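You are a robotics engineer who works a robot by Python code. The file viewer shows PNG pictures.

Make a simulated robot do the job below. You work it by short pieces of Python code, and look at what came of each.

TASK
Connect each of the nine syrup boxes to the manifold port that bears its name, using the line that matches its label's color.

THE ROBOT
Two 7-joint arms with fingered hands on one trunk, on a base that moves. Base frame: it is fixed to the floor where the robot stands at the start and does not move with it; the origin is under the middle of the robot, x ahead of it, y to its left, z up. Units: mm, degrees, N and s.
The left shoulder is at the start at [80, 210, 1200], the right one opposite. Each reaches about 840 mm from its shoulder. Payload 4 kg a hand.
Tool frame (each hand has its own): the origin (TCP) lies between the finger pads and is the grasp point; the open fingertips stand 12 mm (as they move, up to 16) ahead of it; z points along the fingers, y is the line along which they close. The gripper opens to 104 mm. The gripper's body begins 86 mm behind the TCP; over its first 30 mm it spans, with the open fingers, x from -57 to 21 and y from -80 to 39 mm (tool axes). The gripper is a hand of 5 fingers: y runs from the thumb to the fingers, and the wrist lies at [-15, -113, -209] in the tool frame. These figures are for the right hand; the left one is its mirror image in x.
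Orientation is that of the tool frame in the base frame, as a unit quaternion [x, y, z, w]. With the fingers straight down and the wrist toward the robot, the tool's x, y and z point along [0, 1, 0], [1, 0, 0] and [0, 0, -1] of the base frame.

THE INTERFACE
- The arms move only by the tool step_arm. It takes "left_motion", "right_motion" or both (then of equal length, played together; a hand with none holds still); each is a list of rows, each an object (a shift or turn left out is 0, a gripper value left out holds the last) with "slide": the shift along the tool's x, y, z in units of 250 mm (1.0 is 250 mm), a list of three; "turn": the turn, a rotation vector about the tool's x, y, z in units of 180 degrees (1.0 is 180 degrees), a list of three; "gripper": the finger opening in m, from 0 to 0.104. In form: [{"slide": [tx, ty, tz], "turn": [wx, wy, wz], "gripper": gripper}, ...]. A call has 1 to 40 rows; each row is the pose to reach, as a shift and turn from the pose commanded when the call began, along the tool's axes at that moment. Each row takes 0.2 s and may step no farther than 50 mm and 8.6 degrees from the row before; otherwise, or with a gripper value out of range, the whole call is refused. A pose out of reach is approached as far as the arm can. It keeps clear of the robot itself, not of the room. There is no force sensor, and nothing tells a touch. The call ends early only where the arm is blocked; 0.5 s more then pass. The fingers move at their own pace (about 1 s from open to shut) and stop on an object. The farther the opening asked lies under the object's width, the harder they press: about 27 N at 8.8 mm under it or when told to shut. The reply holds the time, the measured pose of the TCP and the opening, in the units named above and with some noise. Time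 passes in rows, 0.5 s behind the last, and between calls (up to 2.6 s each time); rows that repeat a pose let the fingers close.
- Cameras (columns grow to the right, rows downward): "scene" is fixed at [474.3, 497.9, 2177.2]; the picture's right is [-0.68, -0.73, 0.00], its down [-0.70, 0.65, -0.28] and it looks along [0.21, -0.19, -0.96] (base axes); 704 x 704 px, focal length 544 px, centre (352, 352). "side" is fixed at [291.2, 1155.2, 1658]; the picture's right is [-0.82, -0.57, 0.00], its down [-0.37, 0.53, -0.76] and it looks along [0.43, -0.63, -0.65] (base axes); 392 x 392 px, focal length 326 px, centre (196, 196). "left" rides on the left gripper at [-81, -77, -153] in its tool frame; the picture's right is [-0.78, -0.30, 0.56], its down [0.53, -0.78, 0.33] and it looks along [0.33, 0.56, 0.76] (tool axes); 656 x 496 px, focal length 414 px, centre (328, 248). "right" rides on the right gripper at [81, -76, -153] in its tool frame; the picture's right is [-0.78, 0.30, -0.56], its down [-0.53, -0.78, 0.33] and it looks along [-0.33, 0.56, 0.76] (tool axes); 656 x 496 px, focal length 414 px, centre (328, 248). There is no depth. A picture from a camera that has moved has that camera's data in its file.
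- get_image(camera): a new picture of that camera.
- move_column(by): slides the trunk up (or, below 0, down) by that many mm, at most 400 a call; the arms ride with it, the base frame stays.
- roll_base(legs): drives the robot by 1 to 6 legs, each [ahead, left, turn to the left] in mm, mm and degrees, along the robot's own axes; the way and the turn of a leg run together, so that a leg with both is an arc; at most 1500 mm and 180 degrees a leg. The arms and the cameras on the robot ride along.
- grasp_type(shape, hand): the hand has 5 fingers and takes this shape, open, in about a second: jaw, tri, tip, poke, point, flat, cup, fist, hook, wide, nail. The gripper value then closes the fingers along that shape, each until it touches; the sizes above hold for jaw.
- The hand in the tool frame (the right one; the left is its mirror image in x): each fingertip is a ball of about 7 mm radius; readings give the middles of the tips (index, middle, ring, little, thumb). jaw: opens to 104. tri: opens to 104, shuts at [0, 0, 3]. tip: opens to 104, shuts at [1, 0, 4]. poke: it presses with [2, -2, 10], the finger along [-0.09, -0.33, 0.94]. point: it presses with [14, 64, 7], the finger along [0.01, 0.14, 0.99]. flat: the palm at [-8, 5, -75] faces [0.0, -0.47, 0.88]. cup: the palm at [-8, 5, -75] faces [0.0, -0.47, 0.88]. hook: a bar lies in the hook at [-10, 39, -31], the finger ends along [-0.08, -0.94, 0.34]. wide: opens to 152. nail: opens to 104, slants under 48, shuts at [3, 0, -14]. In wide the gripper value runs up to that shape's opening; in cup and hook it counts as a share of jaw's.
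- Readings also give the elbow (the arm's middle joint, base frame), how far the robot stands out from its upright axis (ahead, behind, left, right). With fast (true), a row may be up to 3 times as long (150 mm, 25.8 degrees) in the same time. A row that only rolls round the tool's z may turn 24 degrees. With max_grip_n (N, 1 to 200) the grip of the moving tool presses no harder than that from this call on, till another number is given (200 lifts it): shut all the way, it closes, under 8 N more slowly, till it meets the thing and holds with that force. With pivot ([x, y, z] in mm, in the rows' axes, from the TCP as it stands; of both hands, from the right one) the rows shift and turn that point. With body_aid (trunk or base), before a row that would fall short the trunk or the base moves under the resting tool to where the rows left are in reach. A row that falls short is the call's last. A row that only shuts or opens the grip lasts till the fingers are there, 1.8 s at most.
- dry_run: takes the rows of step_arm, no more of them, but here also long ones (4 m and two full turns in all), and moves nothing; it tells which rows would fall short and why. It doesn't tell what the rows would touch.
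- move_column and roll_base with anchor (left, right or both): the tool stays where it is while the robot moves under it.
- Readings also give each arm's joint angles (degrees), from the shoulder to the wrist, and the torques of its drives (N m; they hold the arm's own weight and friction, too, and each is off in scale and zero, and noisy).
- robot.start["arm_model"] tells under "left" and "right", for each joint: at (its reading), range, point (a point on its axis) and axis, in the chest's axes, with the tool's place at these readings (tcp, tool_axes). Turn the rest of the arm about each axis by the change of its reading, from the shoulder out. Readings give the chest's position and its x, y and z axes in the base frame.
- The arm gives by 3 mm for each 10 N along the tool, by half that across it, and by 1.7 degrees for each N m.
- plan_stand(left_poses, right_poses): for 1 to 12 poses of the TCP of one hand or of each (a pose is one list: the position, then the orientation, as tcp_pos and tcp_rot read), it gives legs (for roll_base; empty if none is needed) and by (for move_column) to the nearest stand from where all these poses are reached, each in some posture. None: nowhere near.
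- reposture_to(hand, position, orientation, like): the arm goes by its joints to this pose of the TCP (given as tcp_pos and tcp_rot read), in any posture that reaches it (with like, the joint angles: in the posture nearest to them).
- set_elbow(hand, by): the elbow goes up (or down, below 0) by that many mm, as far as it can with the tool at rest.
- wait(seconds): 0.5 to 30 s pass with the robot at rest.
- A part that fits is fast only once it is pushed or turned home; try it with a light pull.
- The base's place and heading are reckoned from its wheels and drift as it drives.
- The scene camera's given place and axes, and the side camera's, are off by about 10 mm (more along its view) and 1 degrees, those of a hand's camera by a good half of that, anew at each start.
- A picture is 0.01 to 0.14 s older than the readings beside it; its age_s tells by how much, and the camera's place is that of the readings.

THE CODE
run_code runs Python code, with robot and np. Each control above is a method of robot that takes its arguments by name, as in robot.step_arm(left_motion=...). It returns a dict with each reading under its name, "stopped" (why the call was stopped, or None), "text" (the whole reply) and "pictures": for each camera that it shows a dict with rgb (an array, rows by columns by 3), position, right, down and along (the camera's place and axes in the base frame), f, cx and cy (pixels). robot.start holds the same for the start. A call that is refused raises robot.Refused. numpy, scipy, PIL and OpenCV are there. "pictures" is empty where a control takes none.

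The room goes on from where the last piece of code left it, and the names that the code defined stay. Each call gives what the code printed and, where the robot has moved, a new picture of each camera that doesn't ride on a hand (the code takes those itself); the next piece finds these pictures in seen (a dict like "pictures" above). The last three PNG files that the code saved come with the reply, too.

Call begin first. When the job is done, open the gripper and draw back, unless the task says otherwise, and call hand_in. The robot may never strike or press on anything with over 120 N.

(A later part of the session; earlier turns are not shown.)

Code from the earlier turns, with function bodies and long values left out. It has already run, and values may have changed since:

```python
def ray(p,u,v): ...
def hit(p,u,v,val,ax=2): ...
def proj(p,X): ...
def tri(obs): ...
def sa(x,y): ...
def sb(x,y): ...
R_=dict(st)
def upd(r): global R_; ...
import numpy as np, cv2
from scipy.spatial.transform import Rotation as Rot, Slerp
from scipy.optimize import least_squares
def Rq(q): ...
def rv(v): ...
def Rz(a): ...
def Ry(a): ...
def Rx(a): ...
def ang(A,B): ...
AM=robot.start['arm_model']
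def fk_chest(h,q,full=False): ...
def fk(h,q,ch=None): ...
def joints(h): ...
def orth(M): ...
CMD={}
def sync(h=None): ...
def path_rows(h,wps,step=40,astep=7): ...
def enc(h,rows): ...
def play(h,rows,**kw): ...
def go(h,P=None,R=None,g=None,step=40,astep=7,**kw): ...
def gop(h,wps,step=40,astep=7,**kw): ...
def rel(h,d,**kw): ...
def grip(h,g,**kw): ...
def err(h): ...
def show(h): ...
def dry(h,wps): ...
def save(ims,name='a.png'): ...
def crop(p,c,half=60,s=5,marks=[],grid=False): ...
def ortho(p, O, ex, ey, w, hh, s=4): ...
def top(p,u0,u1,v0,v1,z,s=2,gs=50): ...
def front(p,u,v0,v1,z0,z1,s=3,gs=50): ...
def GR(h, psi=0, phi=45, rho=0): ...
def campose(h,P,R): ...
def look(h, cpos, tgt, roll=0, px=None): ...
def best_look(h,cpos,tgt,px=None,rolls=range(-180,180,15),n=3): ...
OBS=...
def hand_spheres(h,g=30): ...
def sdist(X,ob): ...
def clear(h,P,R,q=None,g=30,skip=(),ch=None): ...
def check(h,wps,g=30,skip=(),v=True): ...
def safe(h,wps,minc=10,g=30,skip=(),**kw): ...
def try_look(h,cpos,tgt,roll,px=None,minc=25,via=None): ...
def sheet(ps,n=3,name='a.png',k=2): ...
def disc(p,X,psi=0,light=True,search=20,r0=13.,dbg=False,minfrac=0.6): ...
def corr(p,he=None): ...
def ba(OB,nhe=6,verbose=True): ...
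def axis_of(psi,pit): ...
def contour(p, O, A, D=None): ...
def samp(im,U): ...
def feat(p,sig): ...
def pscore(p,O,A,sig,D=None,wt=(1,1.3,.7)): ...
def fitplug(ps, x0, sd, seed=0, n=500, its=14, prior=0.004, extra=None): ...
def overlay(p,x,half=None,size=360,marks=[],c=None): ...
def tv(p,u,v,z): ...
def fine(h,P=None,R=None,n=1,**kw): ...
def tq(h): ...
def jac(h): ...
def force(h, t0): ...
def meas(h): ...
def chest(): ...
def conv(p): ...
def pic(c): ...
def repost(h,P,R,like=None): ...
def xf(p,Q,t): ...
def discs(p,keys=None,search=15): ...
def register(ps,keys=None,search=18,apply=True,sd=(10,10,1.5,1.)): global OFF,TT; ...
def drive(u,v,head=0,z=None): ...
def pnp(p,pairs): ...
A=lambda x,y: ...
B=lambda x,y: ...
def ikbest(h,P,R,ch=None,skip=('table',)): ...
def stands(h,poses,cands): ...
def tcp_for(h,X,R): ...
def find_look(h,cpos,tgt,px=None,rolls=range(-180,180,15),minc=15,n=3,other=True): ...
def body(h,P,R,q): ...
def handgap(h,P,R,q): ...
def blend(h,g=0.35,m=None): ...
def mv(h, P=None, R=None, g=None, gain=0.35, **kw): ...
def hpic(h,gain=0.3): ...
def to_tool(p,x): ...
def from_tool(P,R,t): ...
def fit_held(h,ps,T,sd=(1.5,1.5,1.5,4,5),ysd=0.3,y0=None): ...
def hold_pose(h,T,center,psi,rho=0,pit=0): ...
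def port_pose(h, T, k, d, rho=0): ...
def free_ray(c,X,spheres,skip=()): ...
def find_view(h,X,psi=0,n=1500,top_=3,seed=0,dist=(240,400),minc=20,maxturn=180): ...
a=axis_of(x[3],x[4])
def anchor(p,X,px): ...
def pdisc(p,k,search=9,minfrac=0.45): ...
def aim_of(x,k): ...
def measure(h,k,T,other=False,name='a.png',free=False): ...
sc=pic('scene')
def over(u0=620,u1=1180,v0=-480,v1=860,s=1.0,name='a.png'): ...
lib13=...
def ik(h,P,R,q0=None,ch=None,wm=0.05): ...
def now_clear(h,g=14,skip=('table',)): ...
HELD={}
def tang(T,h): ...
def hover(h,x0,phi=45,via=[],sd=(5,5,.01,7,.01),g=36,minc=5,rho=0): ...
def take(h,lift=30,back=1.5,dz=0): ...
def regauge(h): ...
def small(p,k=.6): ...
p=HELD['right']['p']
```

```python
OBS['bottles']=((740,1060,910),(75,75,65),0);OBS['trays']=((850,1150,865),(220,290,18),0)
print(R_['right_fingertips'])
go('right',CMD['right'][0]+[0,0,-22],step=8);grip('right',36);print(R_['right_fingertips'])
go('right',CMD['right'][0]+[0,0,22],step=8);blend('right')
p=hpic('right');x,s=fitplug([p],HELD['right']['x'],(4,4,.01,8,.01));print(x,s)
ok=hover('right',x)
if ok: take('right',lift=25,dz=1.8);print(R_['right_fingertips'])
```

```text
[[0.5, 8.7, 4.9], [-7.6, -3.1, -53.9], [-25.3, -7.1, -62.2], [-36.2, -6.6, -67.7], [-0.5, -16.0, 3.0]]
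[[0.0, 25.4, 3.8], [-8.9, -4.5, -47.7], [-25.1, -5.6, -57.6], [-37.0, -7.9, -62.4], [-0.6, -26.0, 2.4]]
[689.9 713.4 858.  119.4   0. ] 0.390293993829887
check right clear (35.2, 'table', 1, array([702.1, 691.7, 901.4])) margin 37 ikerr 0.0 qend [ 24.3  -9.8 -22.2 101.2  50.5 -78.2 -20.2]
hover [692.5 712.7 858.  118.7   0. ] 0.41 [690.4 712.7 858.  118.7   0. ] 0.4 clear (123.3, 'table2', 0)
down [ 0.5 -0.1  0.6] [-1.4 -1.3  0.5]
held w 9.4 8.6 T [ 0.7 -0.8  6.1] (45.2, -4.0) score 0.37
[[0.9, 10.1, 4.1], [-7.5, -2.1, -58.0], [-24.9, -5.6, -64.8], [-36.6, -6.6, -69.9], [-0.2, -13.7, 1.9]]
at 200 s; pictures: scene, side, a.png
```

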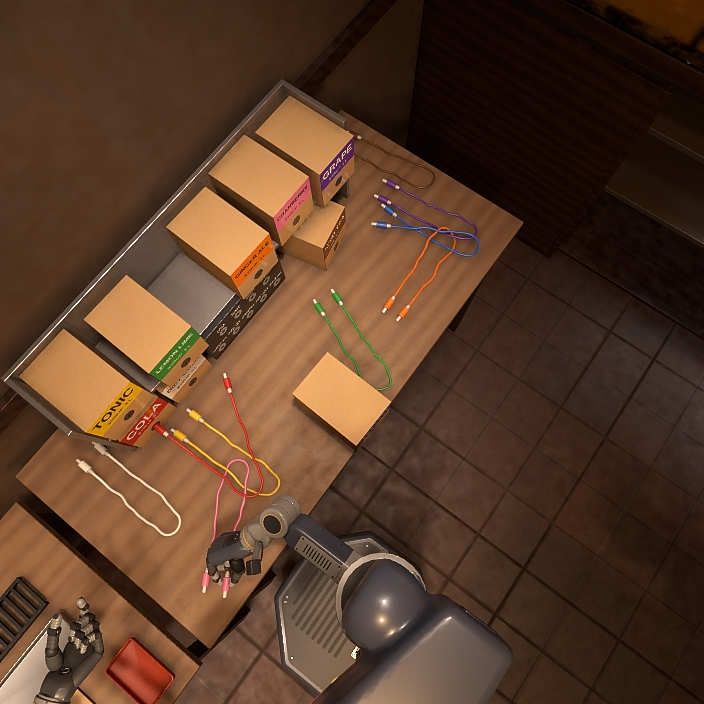

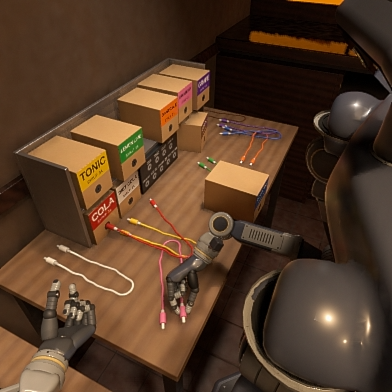

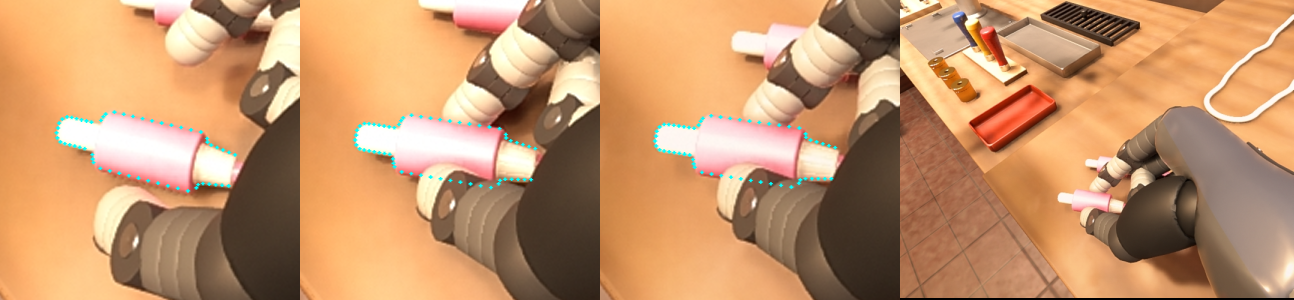

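```python
src=lib13.replace("T=(np.array([T[0][0],T[0][1]*.4,T[0][2]]),T[1])","ft=R_[h+'_fingertips'];ym=(ft[0][1]+ft[4][1])/2;print('y raw %.1f tips %.1f gap %.1f'%(T[0][1],ym,ft[0][1]-ft[4][1]));T=(np.array([T[0][0],(T[0][1]+ym+0.4)/2,T[0][2]]),T[1])").replace("back=1.5,dz=0","back=1.5,dz=1.5")
exec(src);lib13=src;open('lib.py','a').write(lib13)
T=HELD['right']['T'];HELD['right']['T']=(np.array([T[0][0],-1.6,T[0][2]]),T[1]);regauge('right')
safe('right',[((690,760,950),None),((720,760,1060),GR('right',100,45))],g=14,step=20)
a=pic('side');print(handgap('right',*CMD['right'],joints('right')))
save([crop(a,(180,260),100,3)])
```

```text
Traceback (most recent call last):
  File "code46", line 4, in <module>
    T=HELD['right']['T'];HELD['right']['T']=(np.array([T[0][0],-1.6,T[0][2]]),T[1]);regauge('right')
      ~~~~^^^^^^^^^
KeyError: 'right'
at 200 s; pictures: none, as the robot has not moved
```

```python
HELD['right']=dict(T=(np.array([0.7,-1.6,6.1]),np.array([np.cos(np.radians(45.2))*np.cos(np.radians(4)),-np.sin(np.radians(4)),np.sin(np.radians(45.2))*np.cos(np.radians(4))])))
regauge('right')
safe('right',[((690,760,950),None),((720,760,1060),GR('right',100,45))],g=14,step=20)
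a=pic('side');print(handgap('right',*CMD['right'],joints('right')))
```

```text
gauge T [ 0.9 -1.5  5.3] (45.0, -3.5) score 0.38 w 8.6
check right clear (41.0, 'table', 1, array([692.1, 725.5, 907.1])) margin 21 ikerr 0.0 qend [ 13.1   0.9 -39.9 126.4  21.9 -75.2  38.6]
107.12159998609235
at 203 s; pictures: scene, side
```

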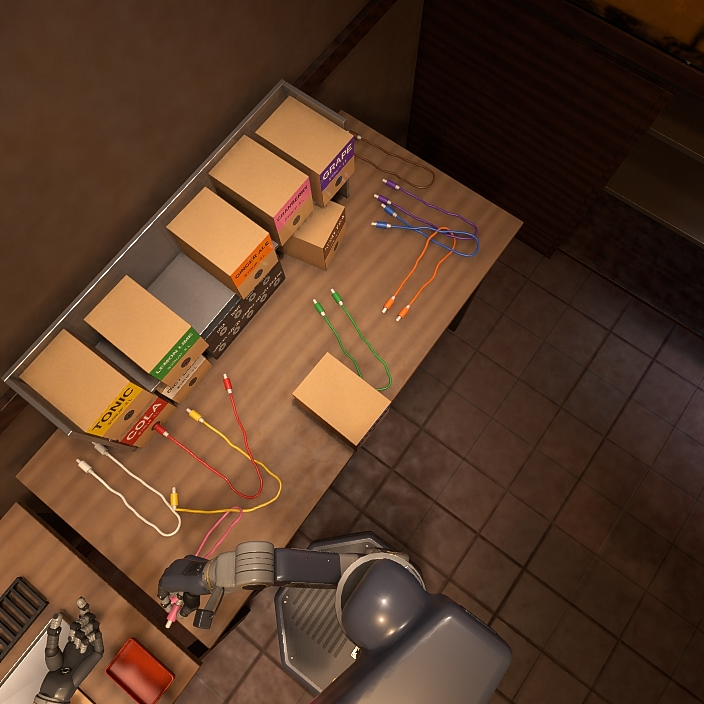

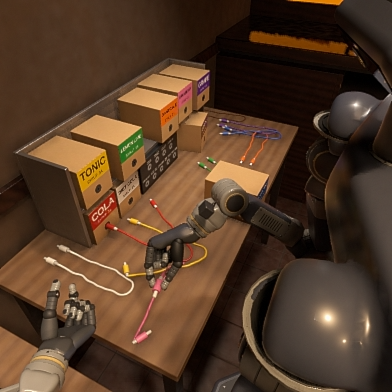

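```python
sc=pic('scene');a=pic('side')
save([crop(sc,(215,520),110,4),crop(a,(160,280),88,5)])
```

```text
at 203 s; pictures: a.png
```

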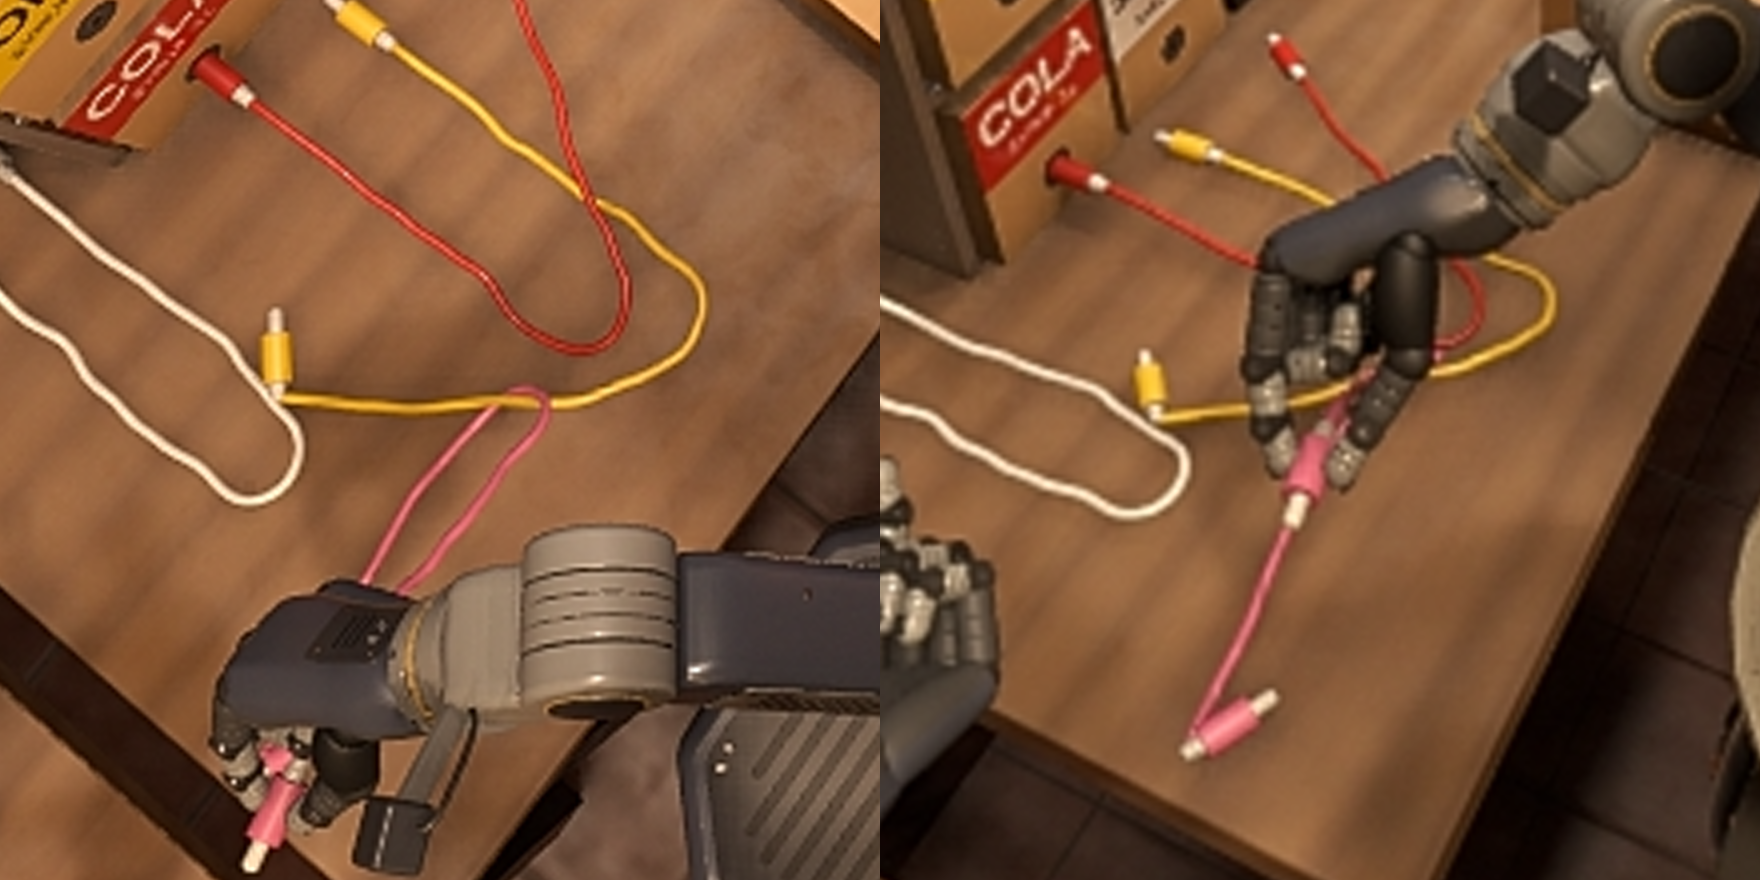

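```python
safe('right',[((760,680,1130),GR('right',70,45)),((770,660,1190),GR('right',50,45))],g=14,step=15,astep=4)
sc=pic('scene');a=pic('side')
save([crop(sc,(215,520),110,3),crop(a,(160,260),110,3)])
```

```text
check right clear (122.9, 'table', 21, array([ 765.,  670., 1160.])) margin 0 ikerr 0.1 qend [ -38.9   30.1   -3.7  136.9  -34.2 -115.    69.8]
at 206 s; pictures: scene, side, a.png
```

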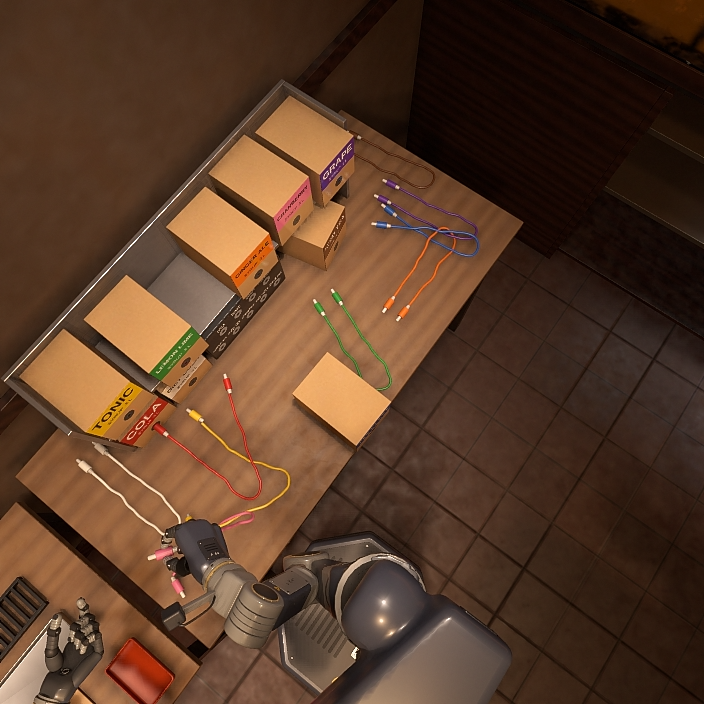

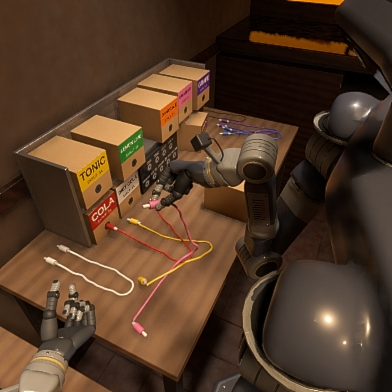

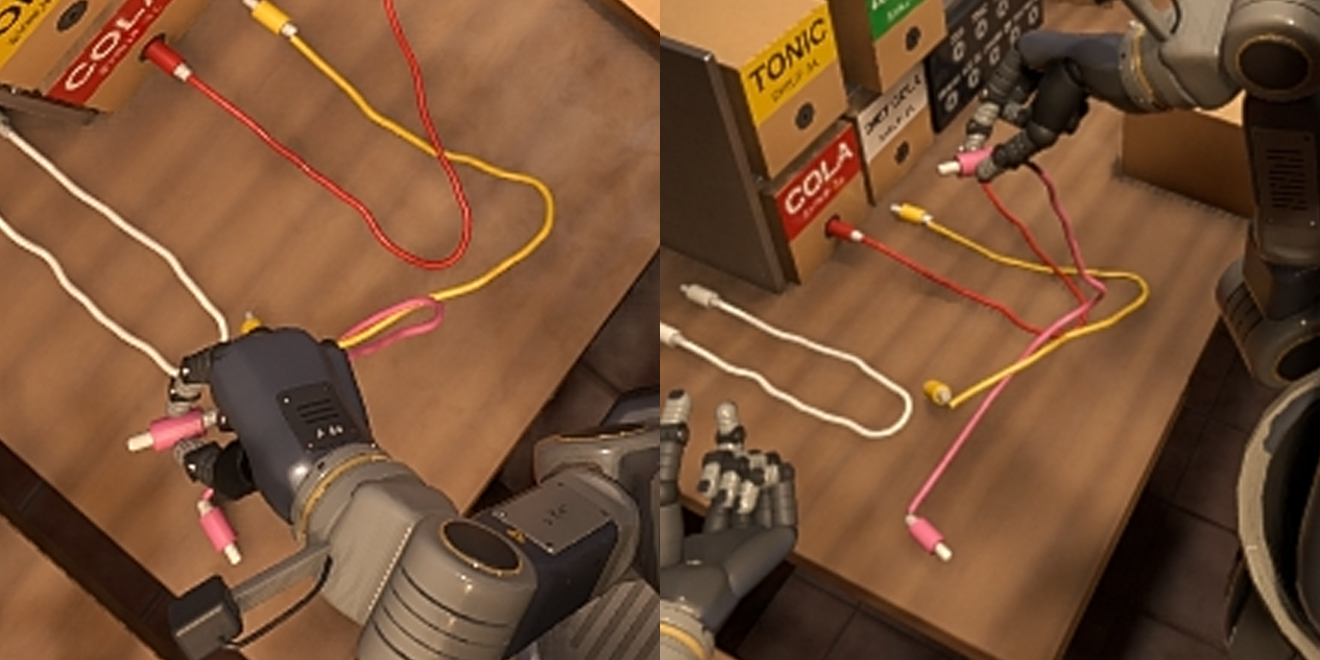

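```python
safe('right',[((800,650,1200),GR('right',50,45))],g=14,step=15,astep=4)
for i in range(2):
    upd(robot.move_column(by=70))
sync();print(chest()[0],CMD['right'][0])
sc=pic('scene');a=pic('side')
save([crop(sc,(215,520),110,3),crop(a,(160,240),110,3)])
```

```text
check right clear (143.5, 'table', 21, array([ 800.,  650., 1200.])) margin 4 ikerr 0.0 qend [ -42.7   34.2    9.5  133.1  -31.9 -110.6   61.8]
[ 368.3  695.3 1440.3] [ 799.8  646.6 1338. ]
at 212 s; pictures: scene, side, a.png
```

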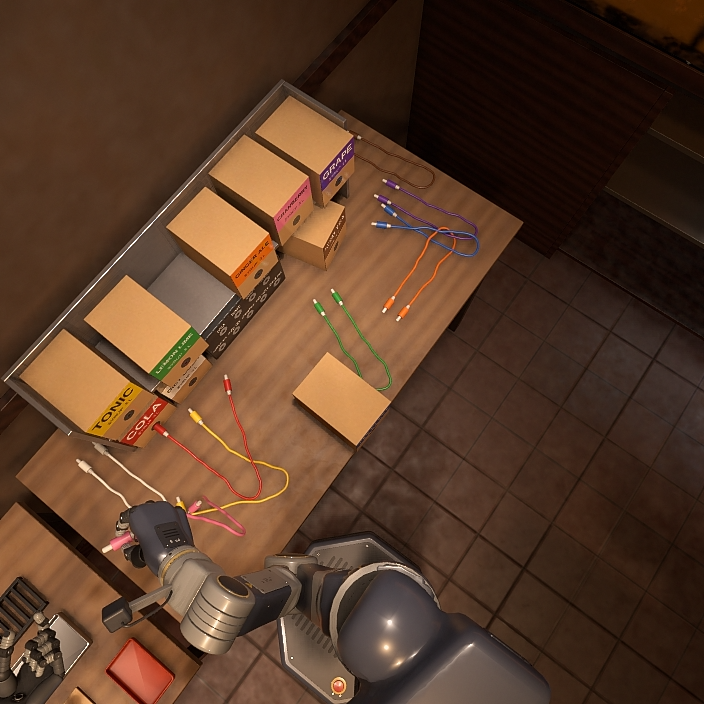

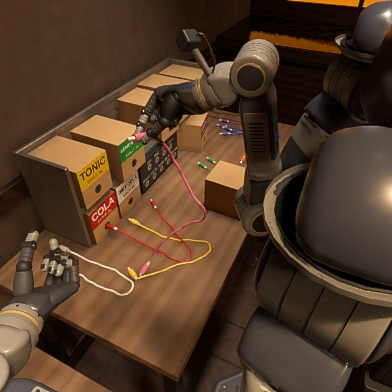

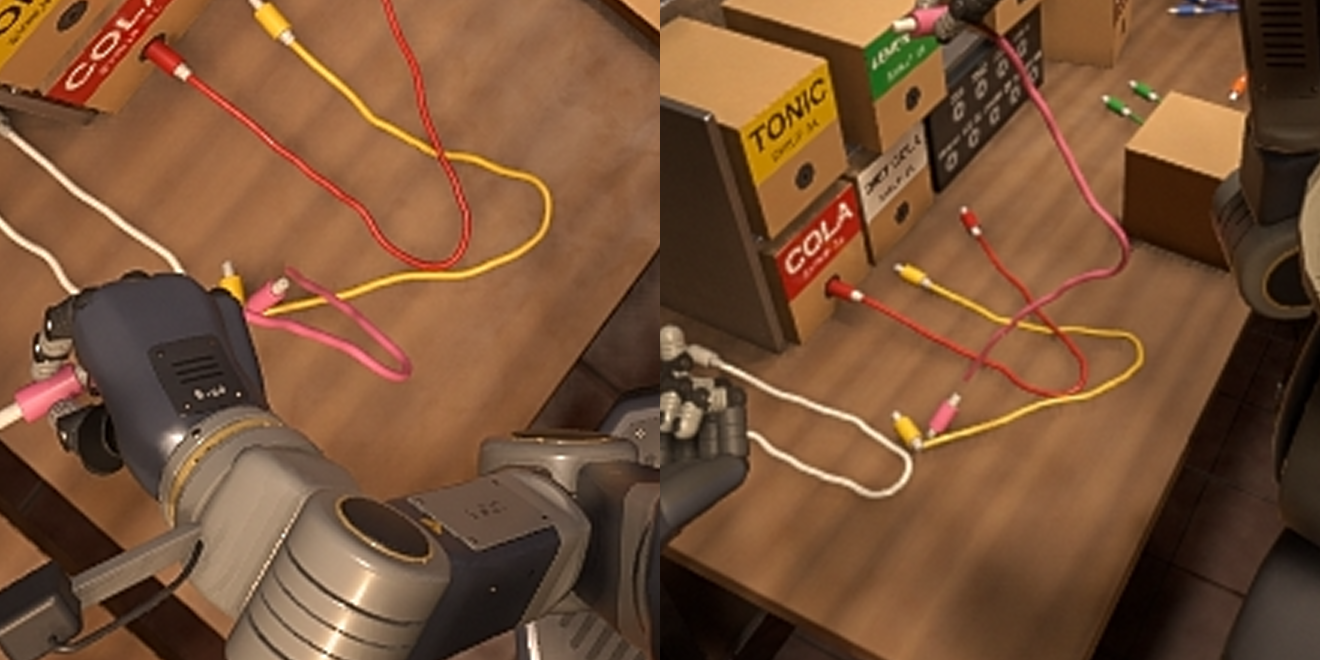

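```python
print('B',*tri([(sc,194.3,509),(a,145,268.3)]));print('apex',*tri([(sc,105+405/3,410+378/3),(a,50+(1128-660)/3,130+255/3)]))
Rc=GR('right',20,45)
safe('right',[((900,560,1380),Rc)],g=14,step=15,astep=3);show('right')
im,p=regauge('right')
sc=pic('scene');a=pic('side')
save([crop(sc,(215,480),110,2),crop(a,(160,200),110,2),im])
```

```text
B [853.5 636.7 876.6] [0.9, 0.9]
apex [ 693.4  580.6 1109.6] [5.2, 5.2]
check right clear (257.0, 'wallL', 1, array([ 900.,  560., 1380.])) margin 5 ikerr 0.0 qend [-45.9  52.3  25.1 112.2 -58.8 -98.3  64.4]
right P [ 901.5  560.1 1379.6] err [ 1.5  0.1 -0.4] [0.4 0.2 0. ] w 8.4 q [ -38.    50.4   15.8  112.6  -53.8 -104.4   67.7] t 217.6
gauge T [-1.  -1.6  5.1] (36.5, -16.5) score 0.32 w 8.4
at 218 s; pictures: scene, side, a.png
```

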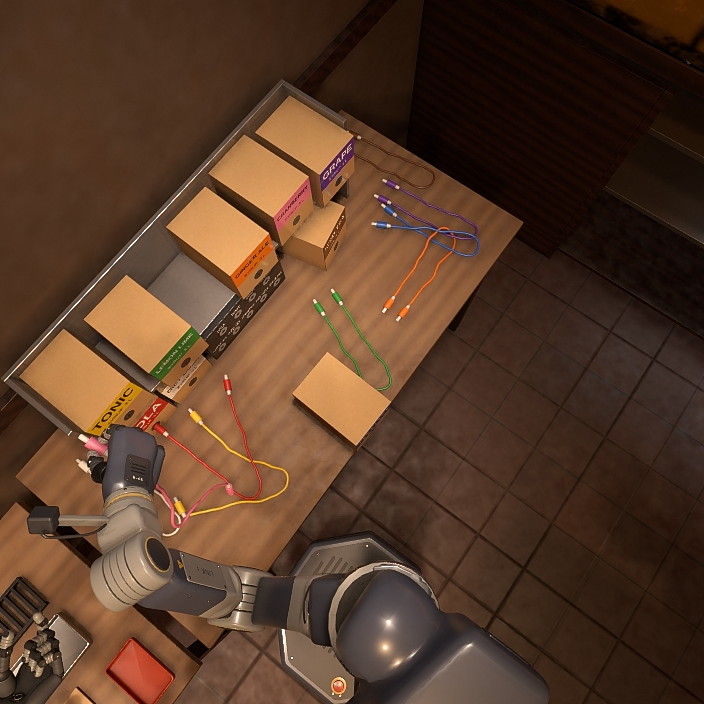

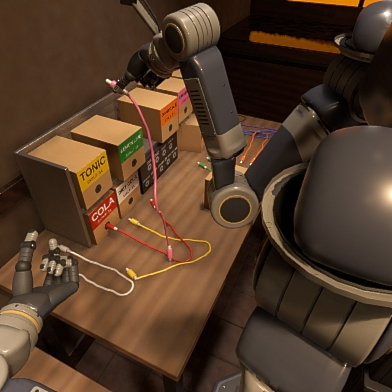

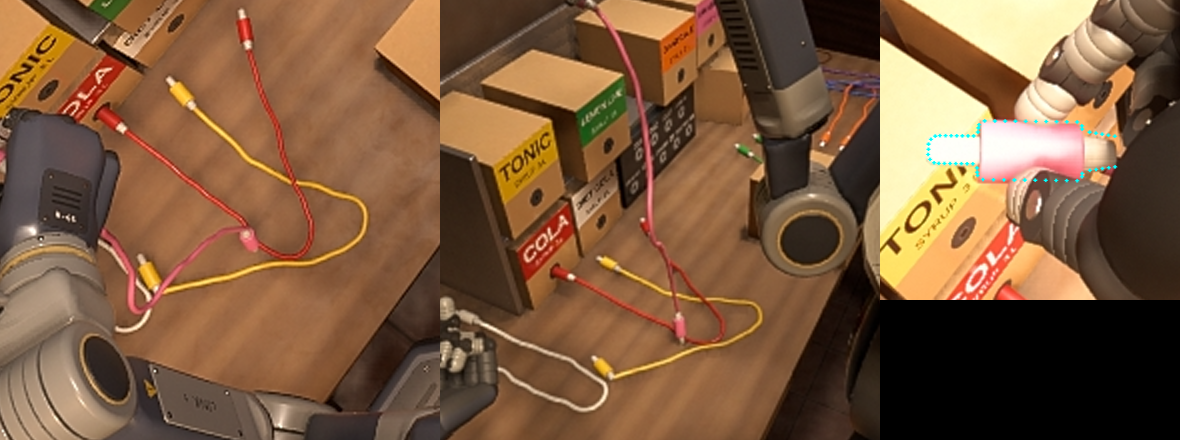

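```python
print('B',*tri([(sc,105+250/2,370+241/2),(a,50+(680-440)/2,90+327/2)]))
safe('right',[((980,480,1410),GR('right',5,45))],g=14,step=12,astep=3);show('right')
sc=pic('scene');a=pic('side')
save([crop(sc,(215,430),110,2),crop(a,(160,180),110,2)])
```

```text
B [814.  556.7 874.5] [0.5, 0.5]
check right clear (255.5, 'upL', 1, array([ 926.7,  533.5, 1390.2])) margin 15 ikerr 0.0 qend [-30.4  62.9  23.2  91.8 -62.  -93.8  74.1]
right P [ 979.9  480.8 1410.2] err [-0.1  0.8  0.2] [ 0.3  0.  -0.1] w 8.3 q [-26.9  62.1  18.1  92.5 -58.7 -97.5  75.4] t 223.5
at 224 s; pictures: scene, side, a.png
```

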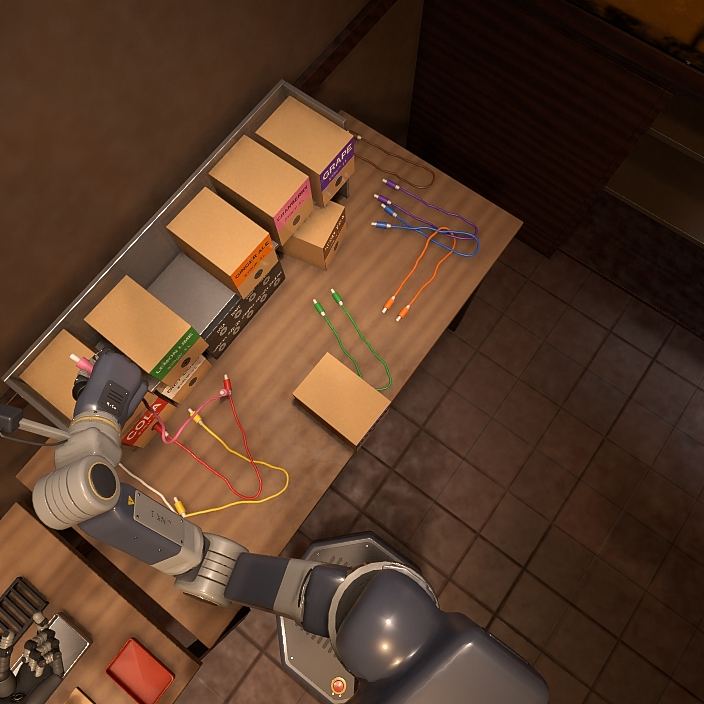

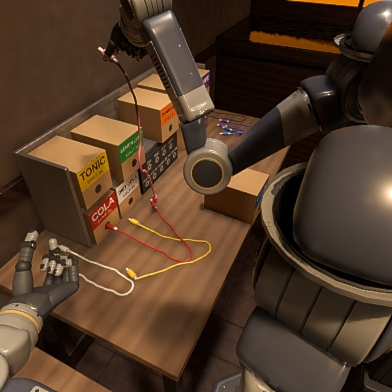

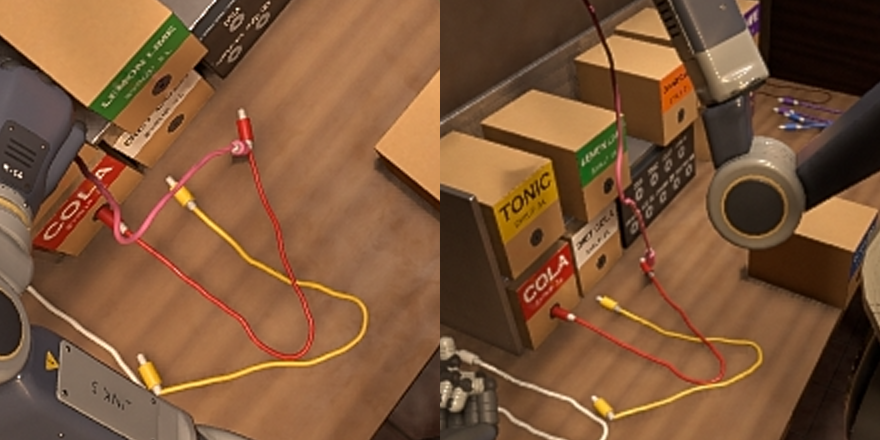

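```python
safe('right',[((975,480,1475),None)],g=14,step=12,astep=3);upd(robot.wait(seconds=1.5))
sc=pic('scene');a=pic('side')
save([crop(sc,(225,400),55,4),crop(a,(150,190),55,4)])
```

```text
check right clear (291.6, 'upL', 1, array([ 977.5,  480. , 1442.5])) margin 17 ikerr 0.0 qend [-29.4  74.   21.   87.3 -65.7 -98.1  69.4]
at 229 s; pictures: scene, side, a.png
```

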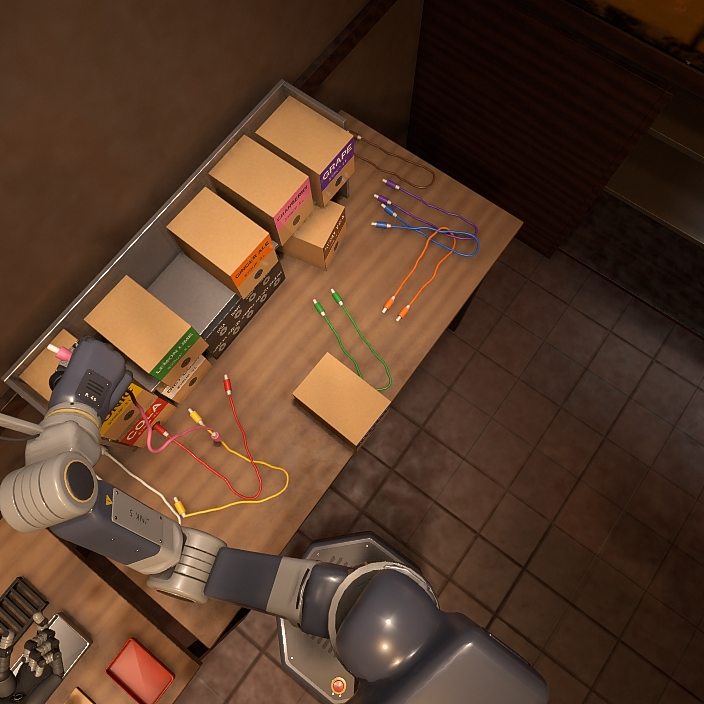

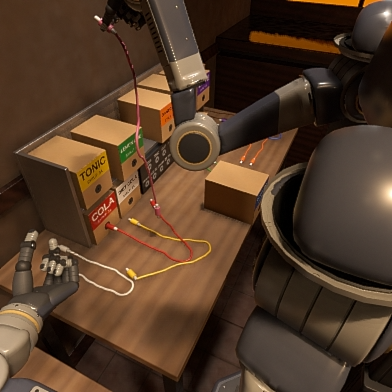

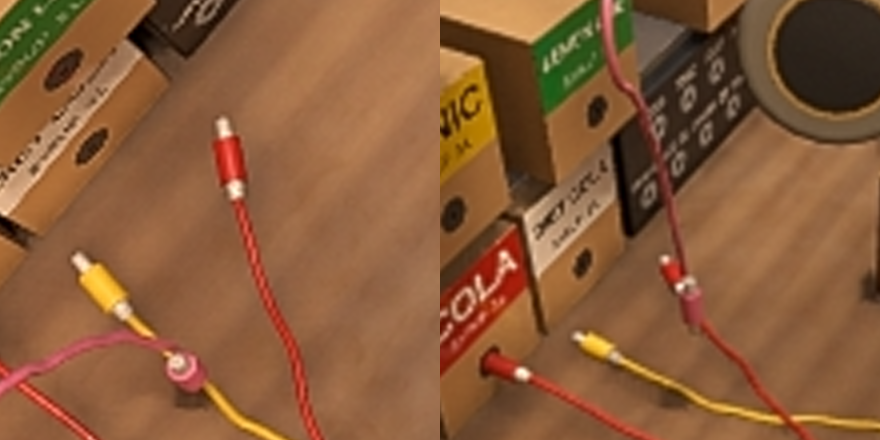

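```python
drive(370,380,0)
safe('right',[((975,-70,1470),GR('right',0,45))],g=14,step=14,astep=3);upd(robot.wait(seconds=3));show('right')
sc=pic('scene');a=pic('side')
save([crop(sc,(320,270),80,3),crop(a,(210,140),60,4)])
```

```text
chest [ 369.2  381.5 1441.5] 1.3
check right clear (294.6, 'sour', 21, array([ 975.7,  128.5, 1473.3])) margin 17 ikerr 0.0 qend [ -1.5  77.7  31.8  83.3 -49.9 -88.1  52.3]
right P [ 974.3  -69.8 1469.9] err [-0.7  0.2 -0.1] [-0.1 -0.1  0. ] w 8.2 q [  0.4  76.7  28.7  84.2 -47.5 -90.2  53.2] t 242.8
at 243 s; pictures: scene, side, a.png
```

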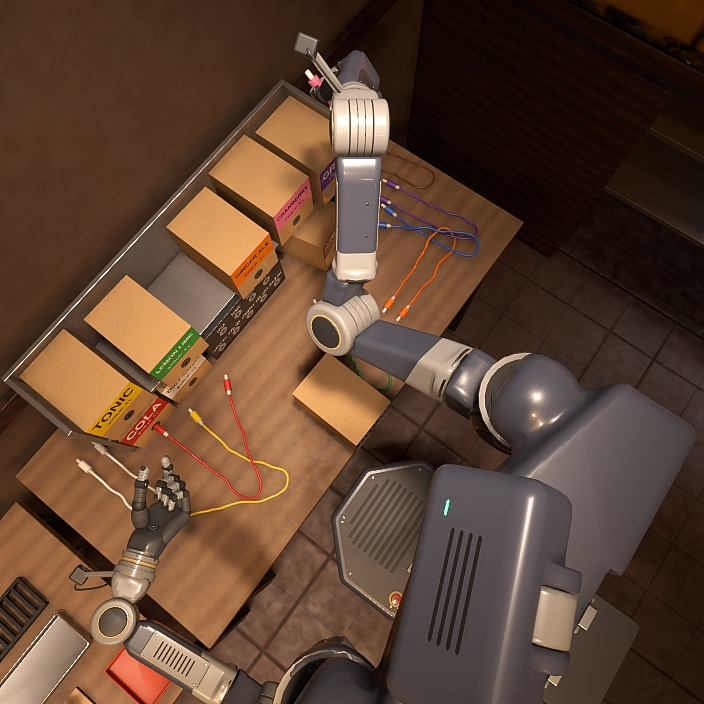

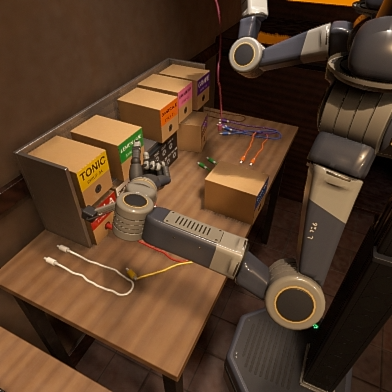

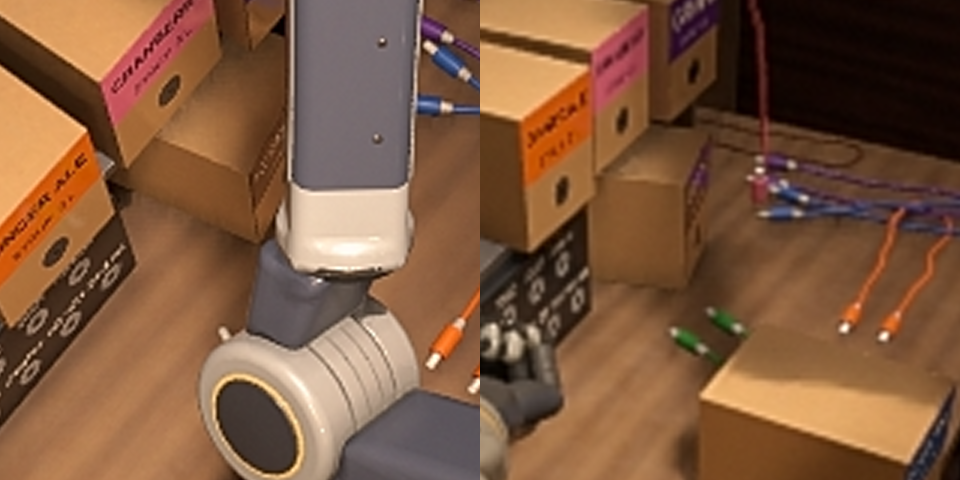

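```python
print(hit(a,220,127,965),hit(a,220,127,-70,1))
upd(robot.move_column(by=-100));sync()
safe('right',[((940,-70,1330),None),((890,-60,1260),None)],g=14,step=10,astep=3);show('right')
im,p=regauge('right');register([p],apply=False)
sc=pic('scene');a=pic('side')
save([crop(a,(215,140),60,4),im,small(p)])
```

```text
[906.4 -74.7 965. ] [904.6 -70.  967.8]
check right clear (96.5, 'sour', 21, array([ 890.,  -60., 1260.])) margin 24 ikerr 0.0 qend [ -2.4  51.   32.9 110.2 -36.5 -91.3  50.4]
right P [ 890.9  -61.6 1260.6] err [ 0.9 -1.6  0.6] [0. 0. 0.] w 8.2 q [ -5.5  53.2  37.4 110.7 -38.6 -89.7  47.1] t 251.0
gauge T [ 2.3 -1.6  5.4] (26.0, 8.7) score 0.34 w 8.2
register: too few 1
at 252 s; pictures: scene, side, a.png
```

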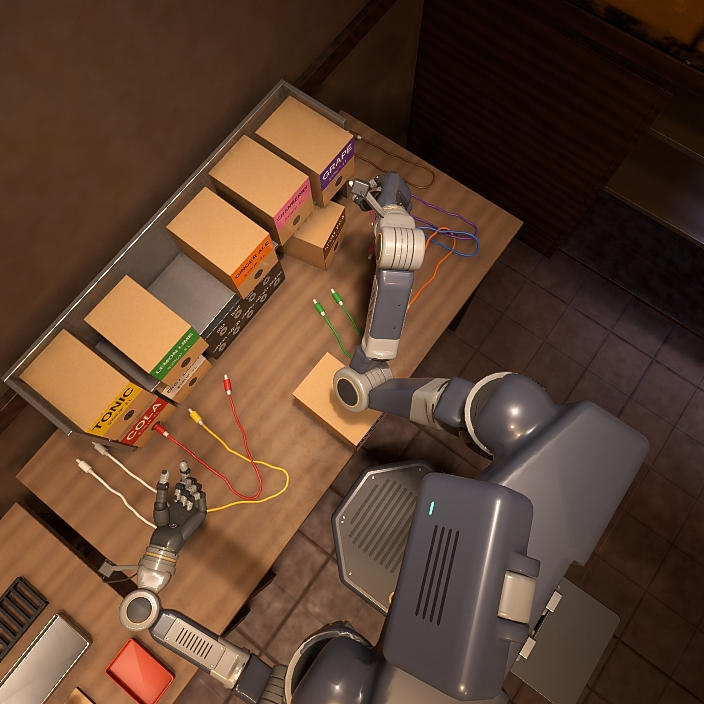

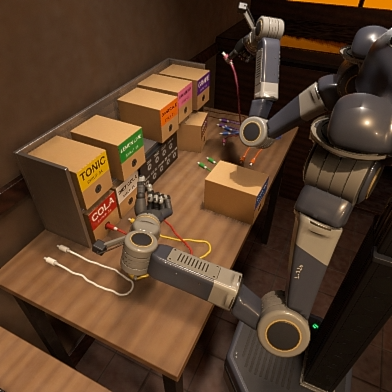

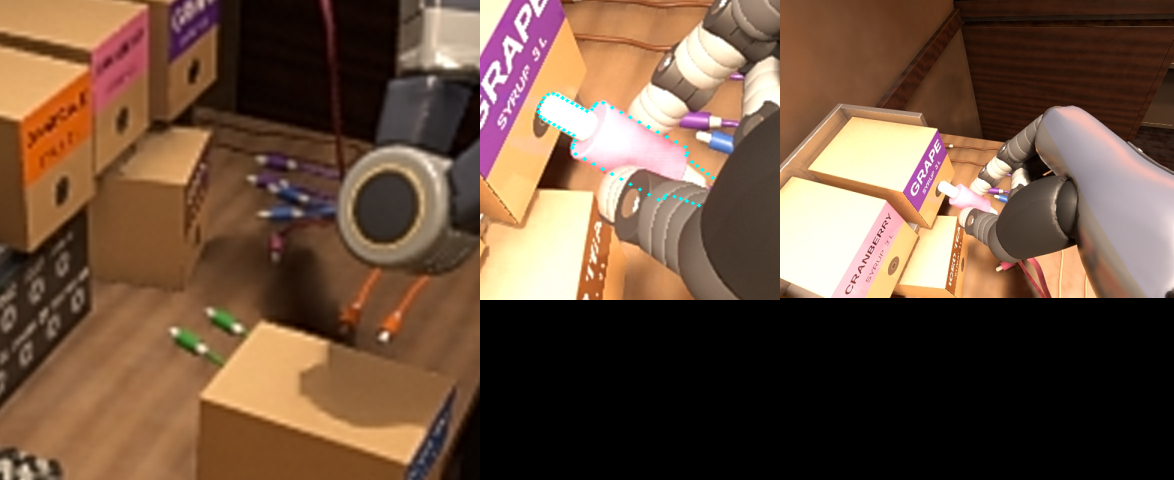

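```python
Rr=GR('right',0,45,15)
safe('right',[((900,20,1130),Rr),((940,130,1020),Rr)],g=14,step=14,astep=3);show('right');print(now_clear('right'))
im,p=regauge('right');register([p],apply=False)
sc=pic('scene');a=pic('side')
save([crop(a,(215,150),60,4),im,small(p)])
```

```text
check right clear (41.4, 'sour', 21, array([ 900.,   20., 1130.])) margin 26 ikerr 0.0 qend [-18.5  16.7  17.7  96.5 -32.6 -75.5 109.7]
right P [ 938.9  131.6 1020.5] err [-1.1  1.6  0.5] [ 0.2 -0.2 -0.2] w 8.2 q [-41.   20.7  46.2  97.6 -37.9 -71.3 102.8] t 257.9
(64.5, 'sour', 22)
gauge T [ 2.3 -1.7  6.1] (24.0, 8.8) score 0.37 w 8.2
register [-2.2 -1.8  0.2 -0.7] n 8 res med 0.6 max 0.9 []
at 258 s; pictures: scene, side, a.png
```

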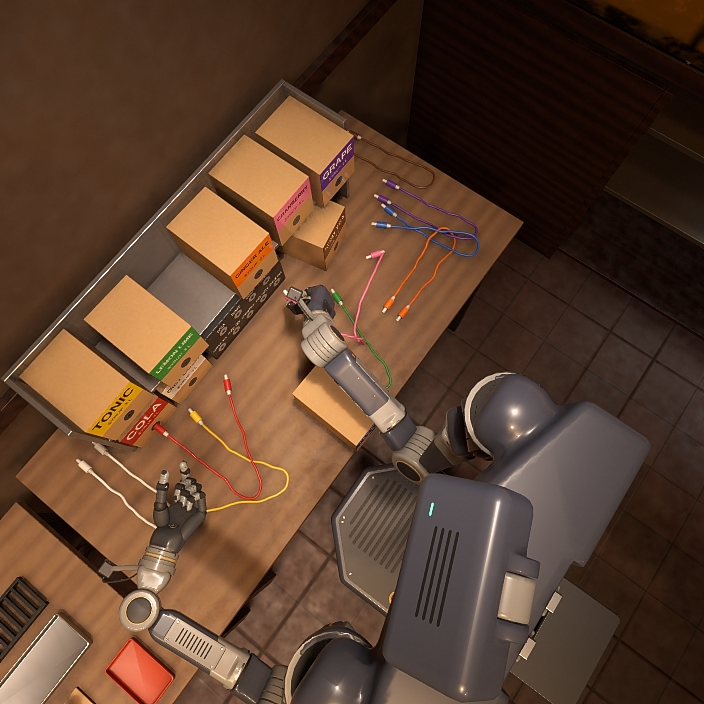

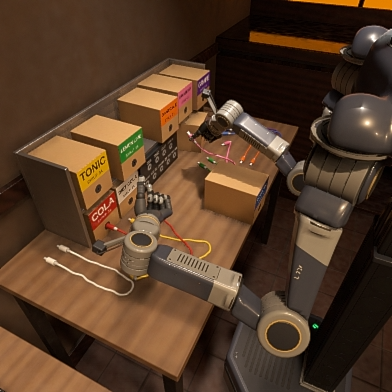

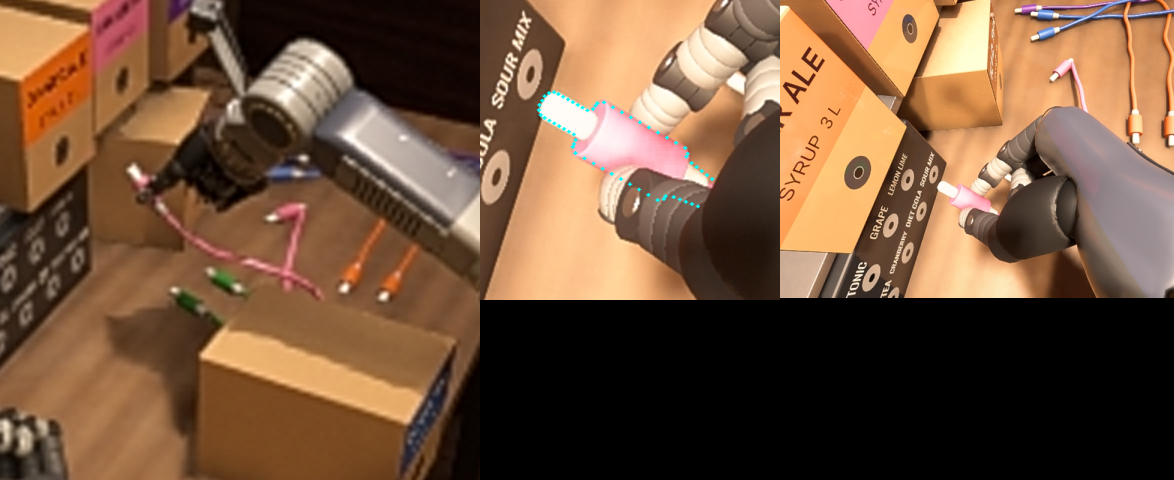

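```python
register([p])
R=GR('right',0,45)
P=tcp_for('right',(992,268,859.5),R)
safe('right',[((975,230,960),GR('right',0,45,8)),(P+[0,0,30],R)],g=14,step=14,astep=3,minc=8);blend('right',.6);print(now_clear('right'));show('right')
im1,p=regauge('right')
print(check('right',[(P,R)],skip=('table',)))
mv('right',P+[0,0,10],R,step=6);t0=tq('right');im2,p=regauge('right');print(now_clear('right'))
go('right',P,R,step=3);print(err('right'),force('right',t0))
im3,p=regauge('right')
save([im1,im2,im3,small(p)])
```

```text
register [-2.2 -1.8  0.2 -0.7] n 8 res med 0.6 max 0.9 []
check right clear (20.6, 'sour', 15, array([984.4, 255.3, 913.9])) margin 23 ikerr 0.0 qend [-34.   30.9  14.   47.1 -65.  -67.3 149. ]
(26.2, 'sour', 15)
right P [990.3 267.3 890.4] err [ 0.4 -0.3 -0.2] [ 0.  0. -0.] w 8.2 q [-43.4  32.8  33.9  47.7 -76.1 -62.6 147. ] t 261.3
gauge T [ 0.8 -1.7  5.7] (28.3, 4.3) score 0.34 w 8.2
check right clear (15.8, 'sour', 23, array([989.2, 268. , 860.9])) margin 18 ikerr 0.0 qend [-39.6  33.5  29.8  39.6 -77.7 -60.7 153.8]
(15.8, 18.175559917981587, 0.010569281184803218)
gauge T [ 1.3 -1.7  4.7] (27.8, 2.9) score 0.36 w 8.3
(22.4, 'sour', 23)
(array([ 0.2, -1.6,  4.2]), array([-0.,  0.,  0.])) [-3.1  1.4 -4.5]
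gauge T [ 3.3 -1.6  4.4] (25.6, 4.9) score 0.35 w 8.8
at 265 s; pictures: scene, side, a.png
```

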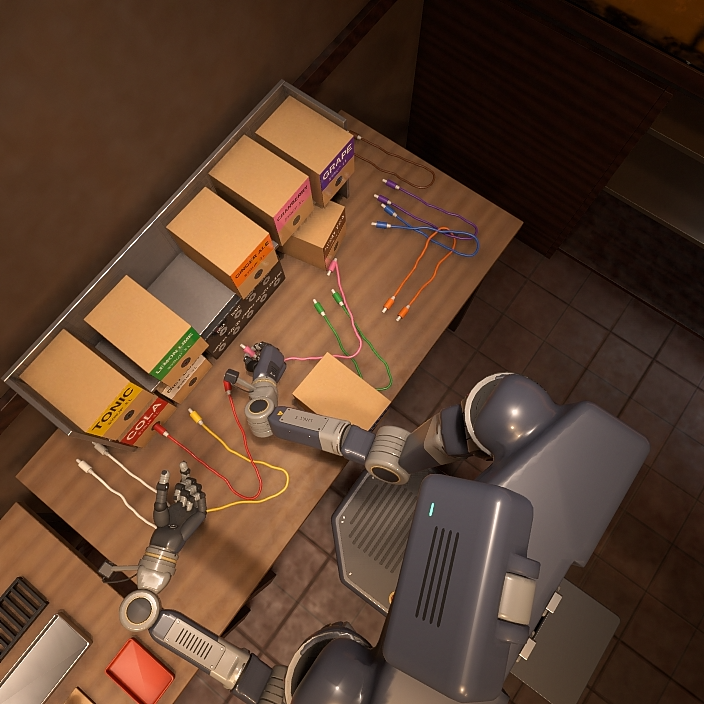

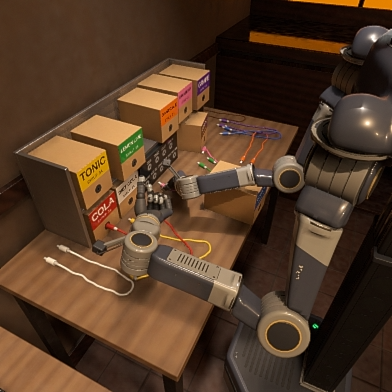

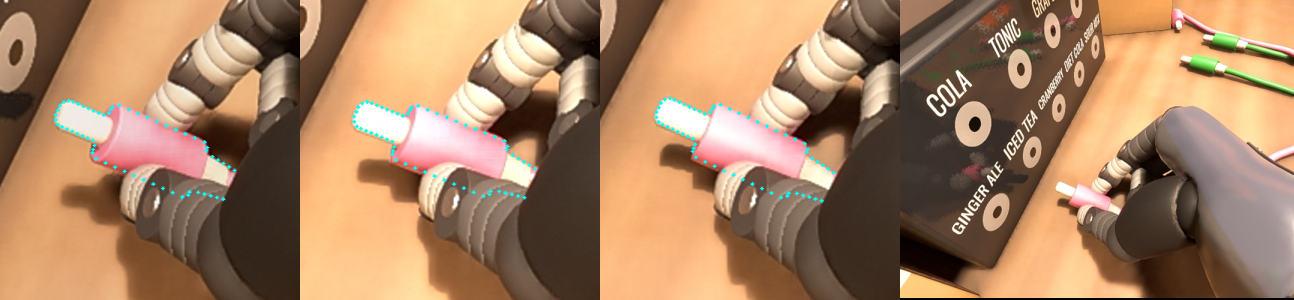

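```python
go('right',CMD['right'][0]+[0,0,2]);grip('right',36);mv('right',CMD['right'][0]+[-5,0,20],step=8)
p=hpic('right');x,s=fitplug([p],(992,268,858,0,0),(5,5,.01,10,.01));print(x,s)
save([overlay(p,x,size=300),small(p),top(pic('scene'),780,1060,-150,400,858,s=1.2)])
```

```text
[993.  269.3 858.   39.7  -0. ] 0.4097257053479552
at 268 s; pictures: scene, side, a.png
```

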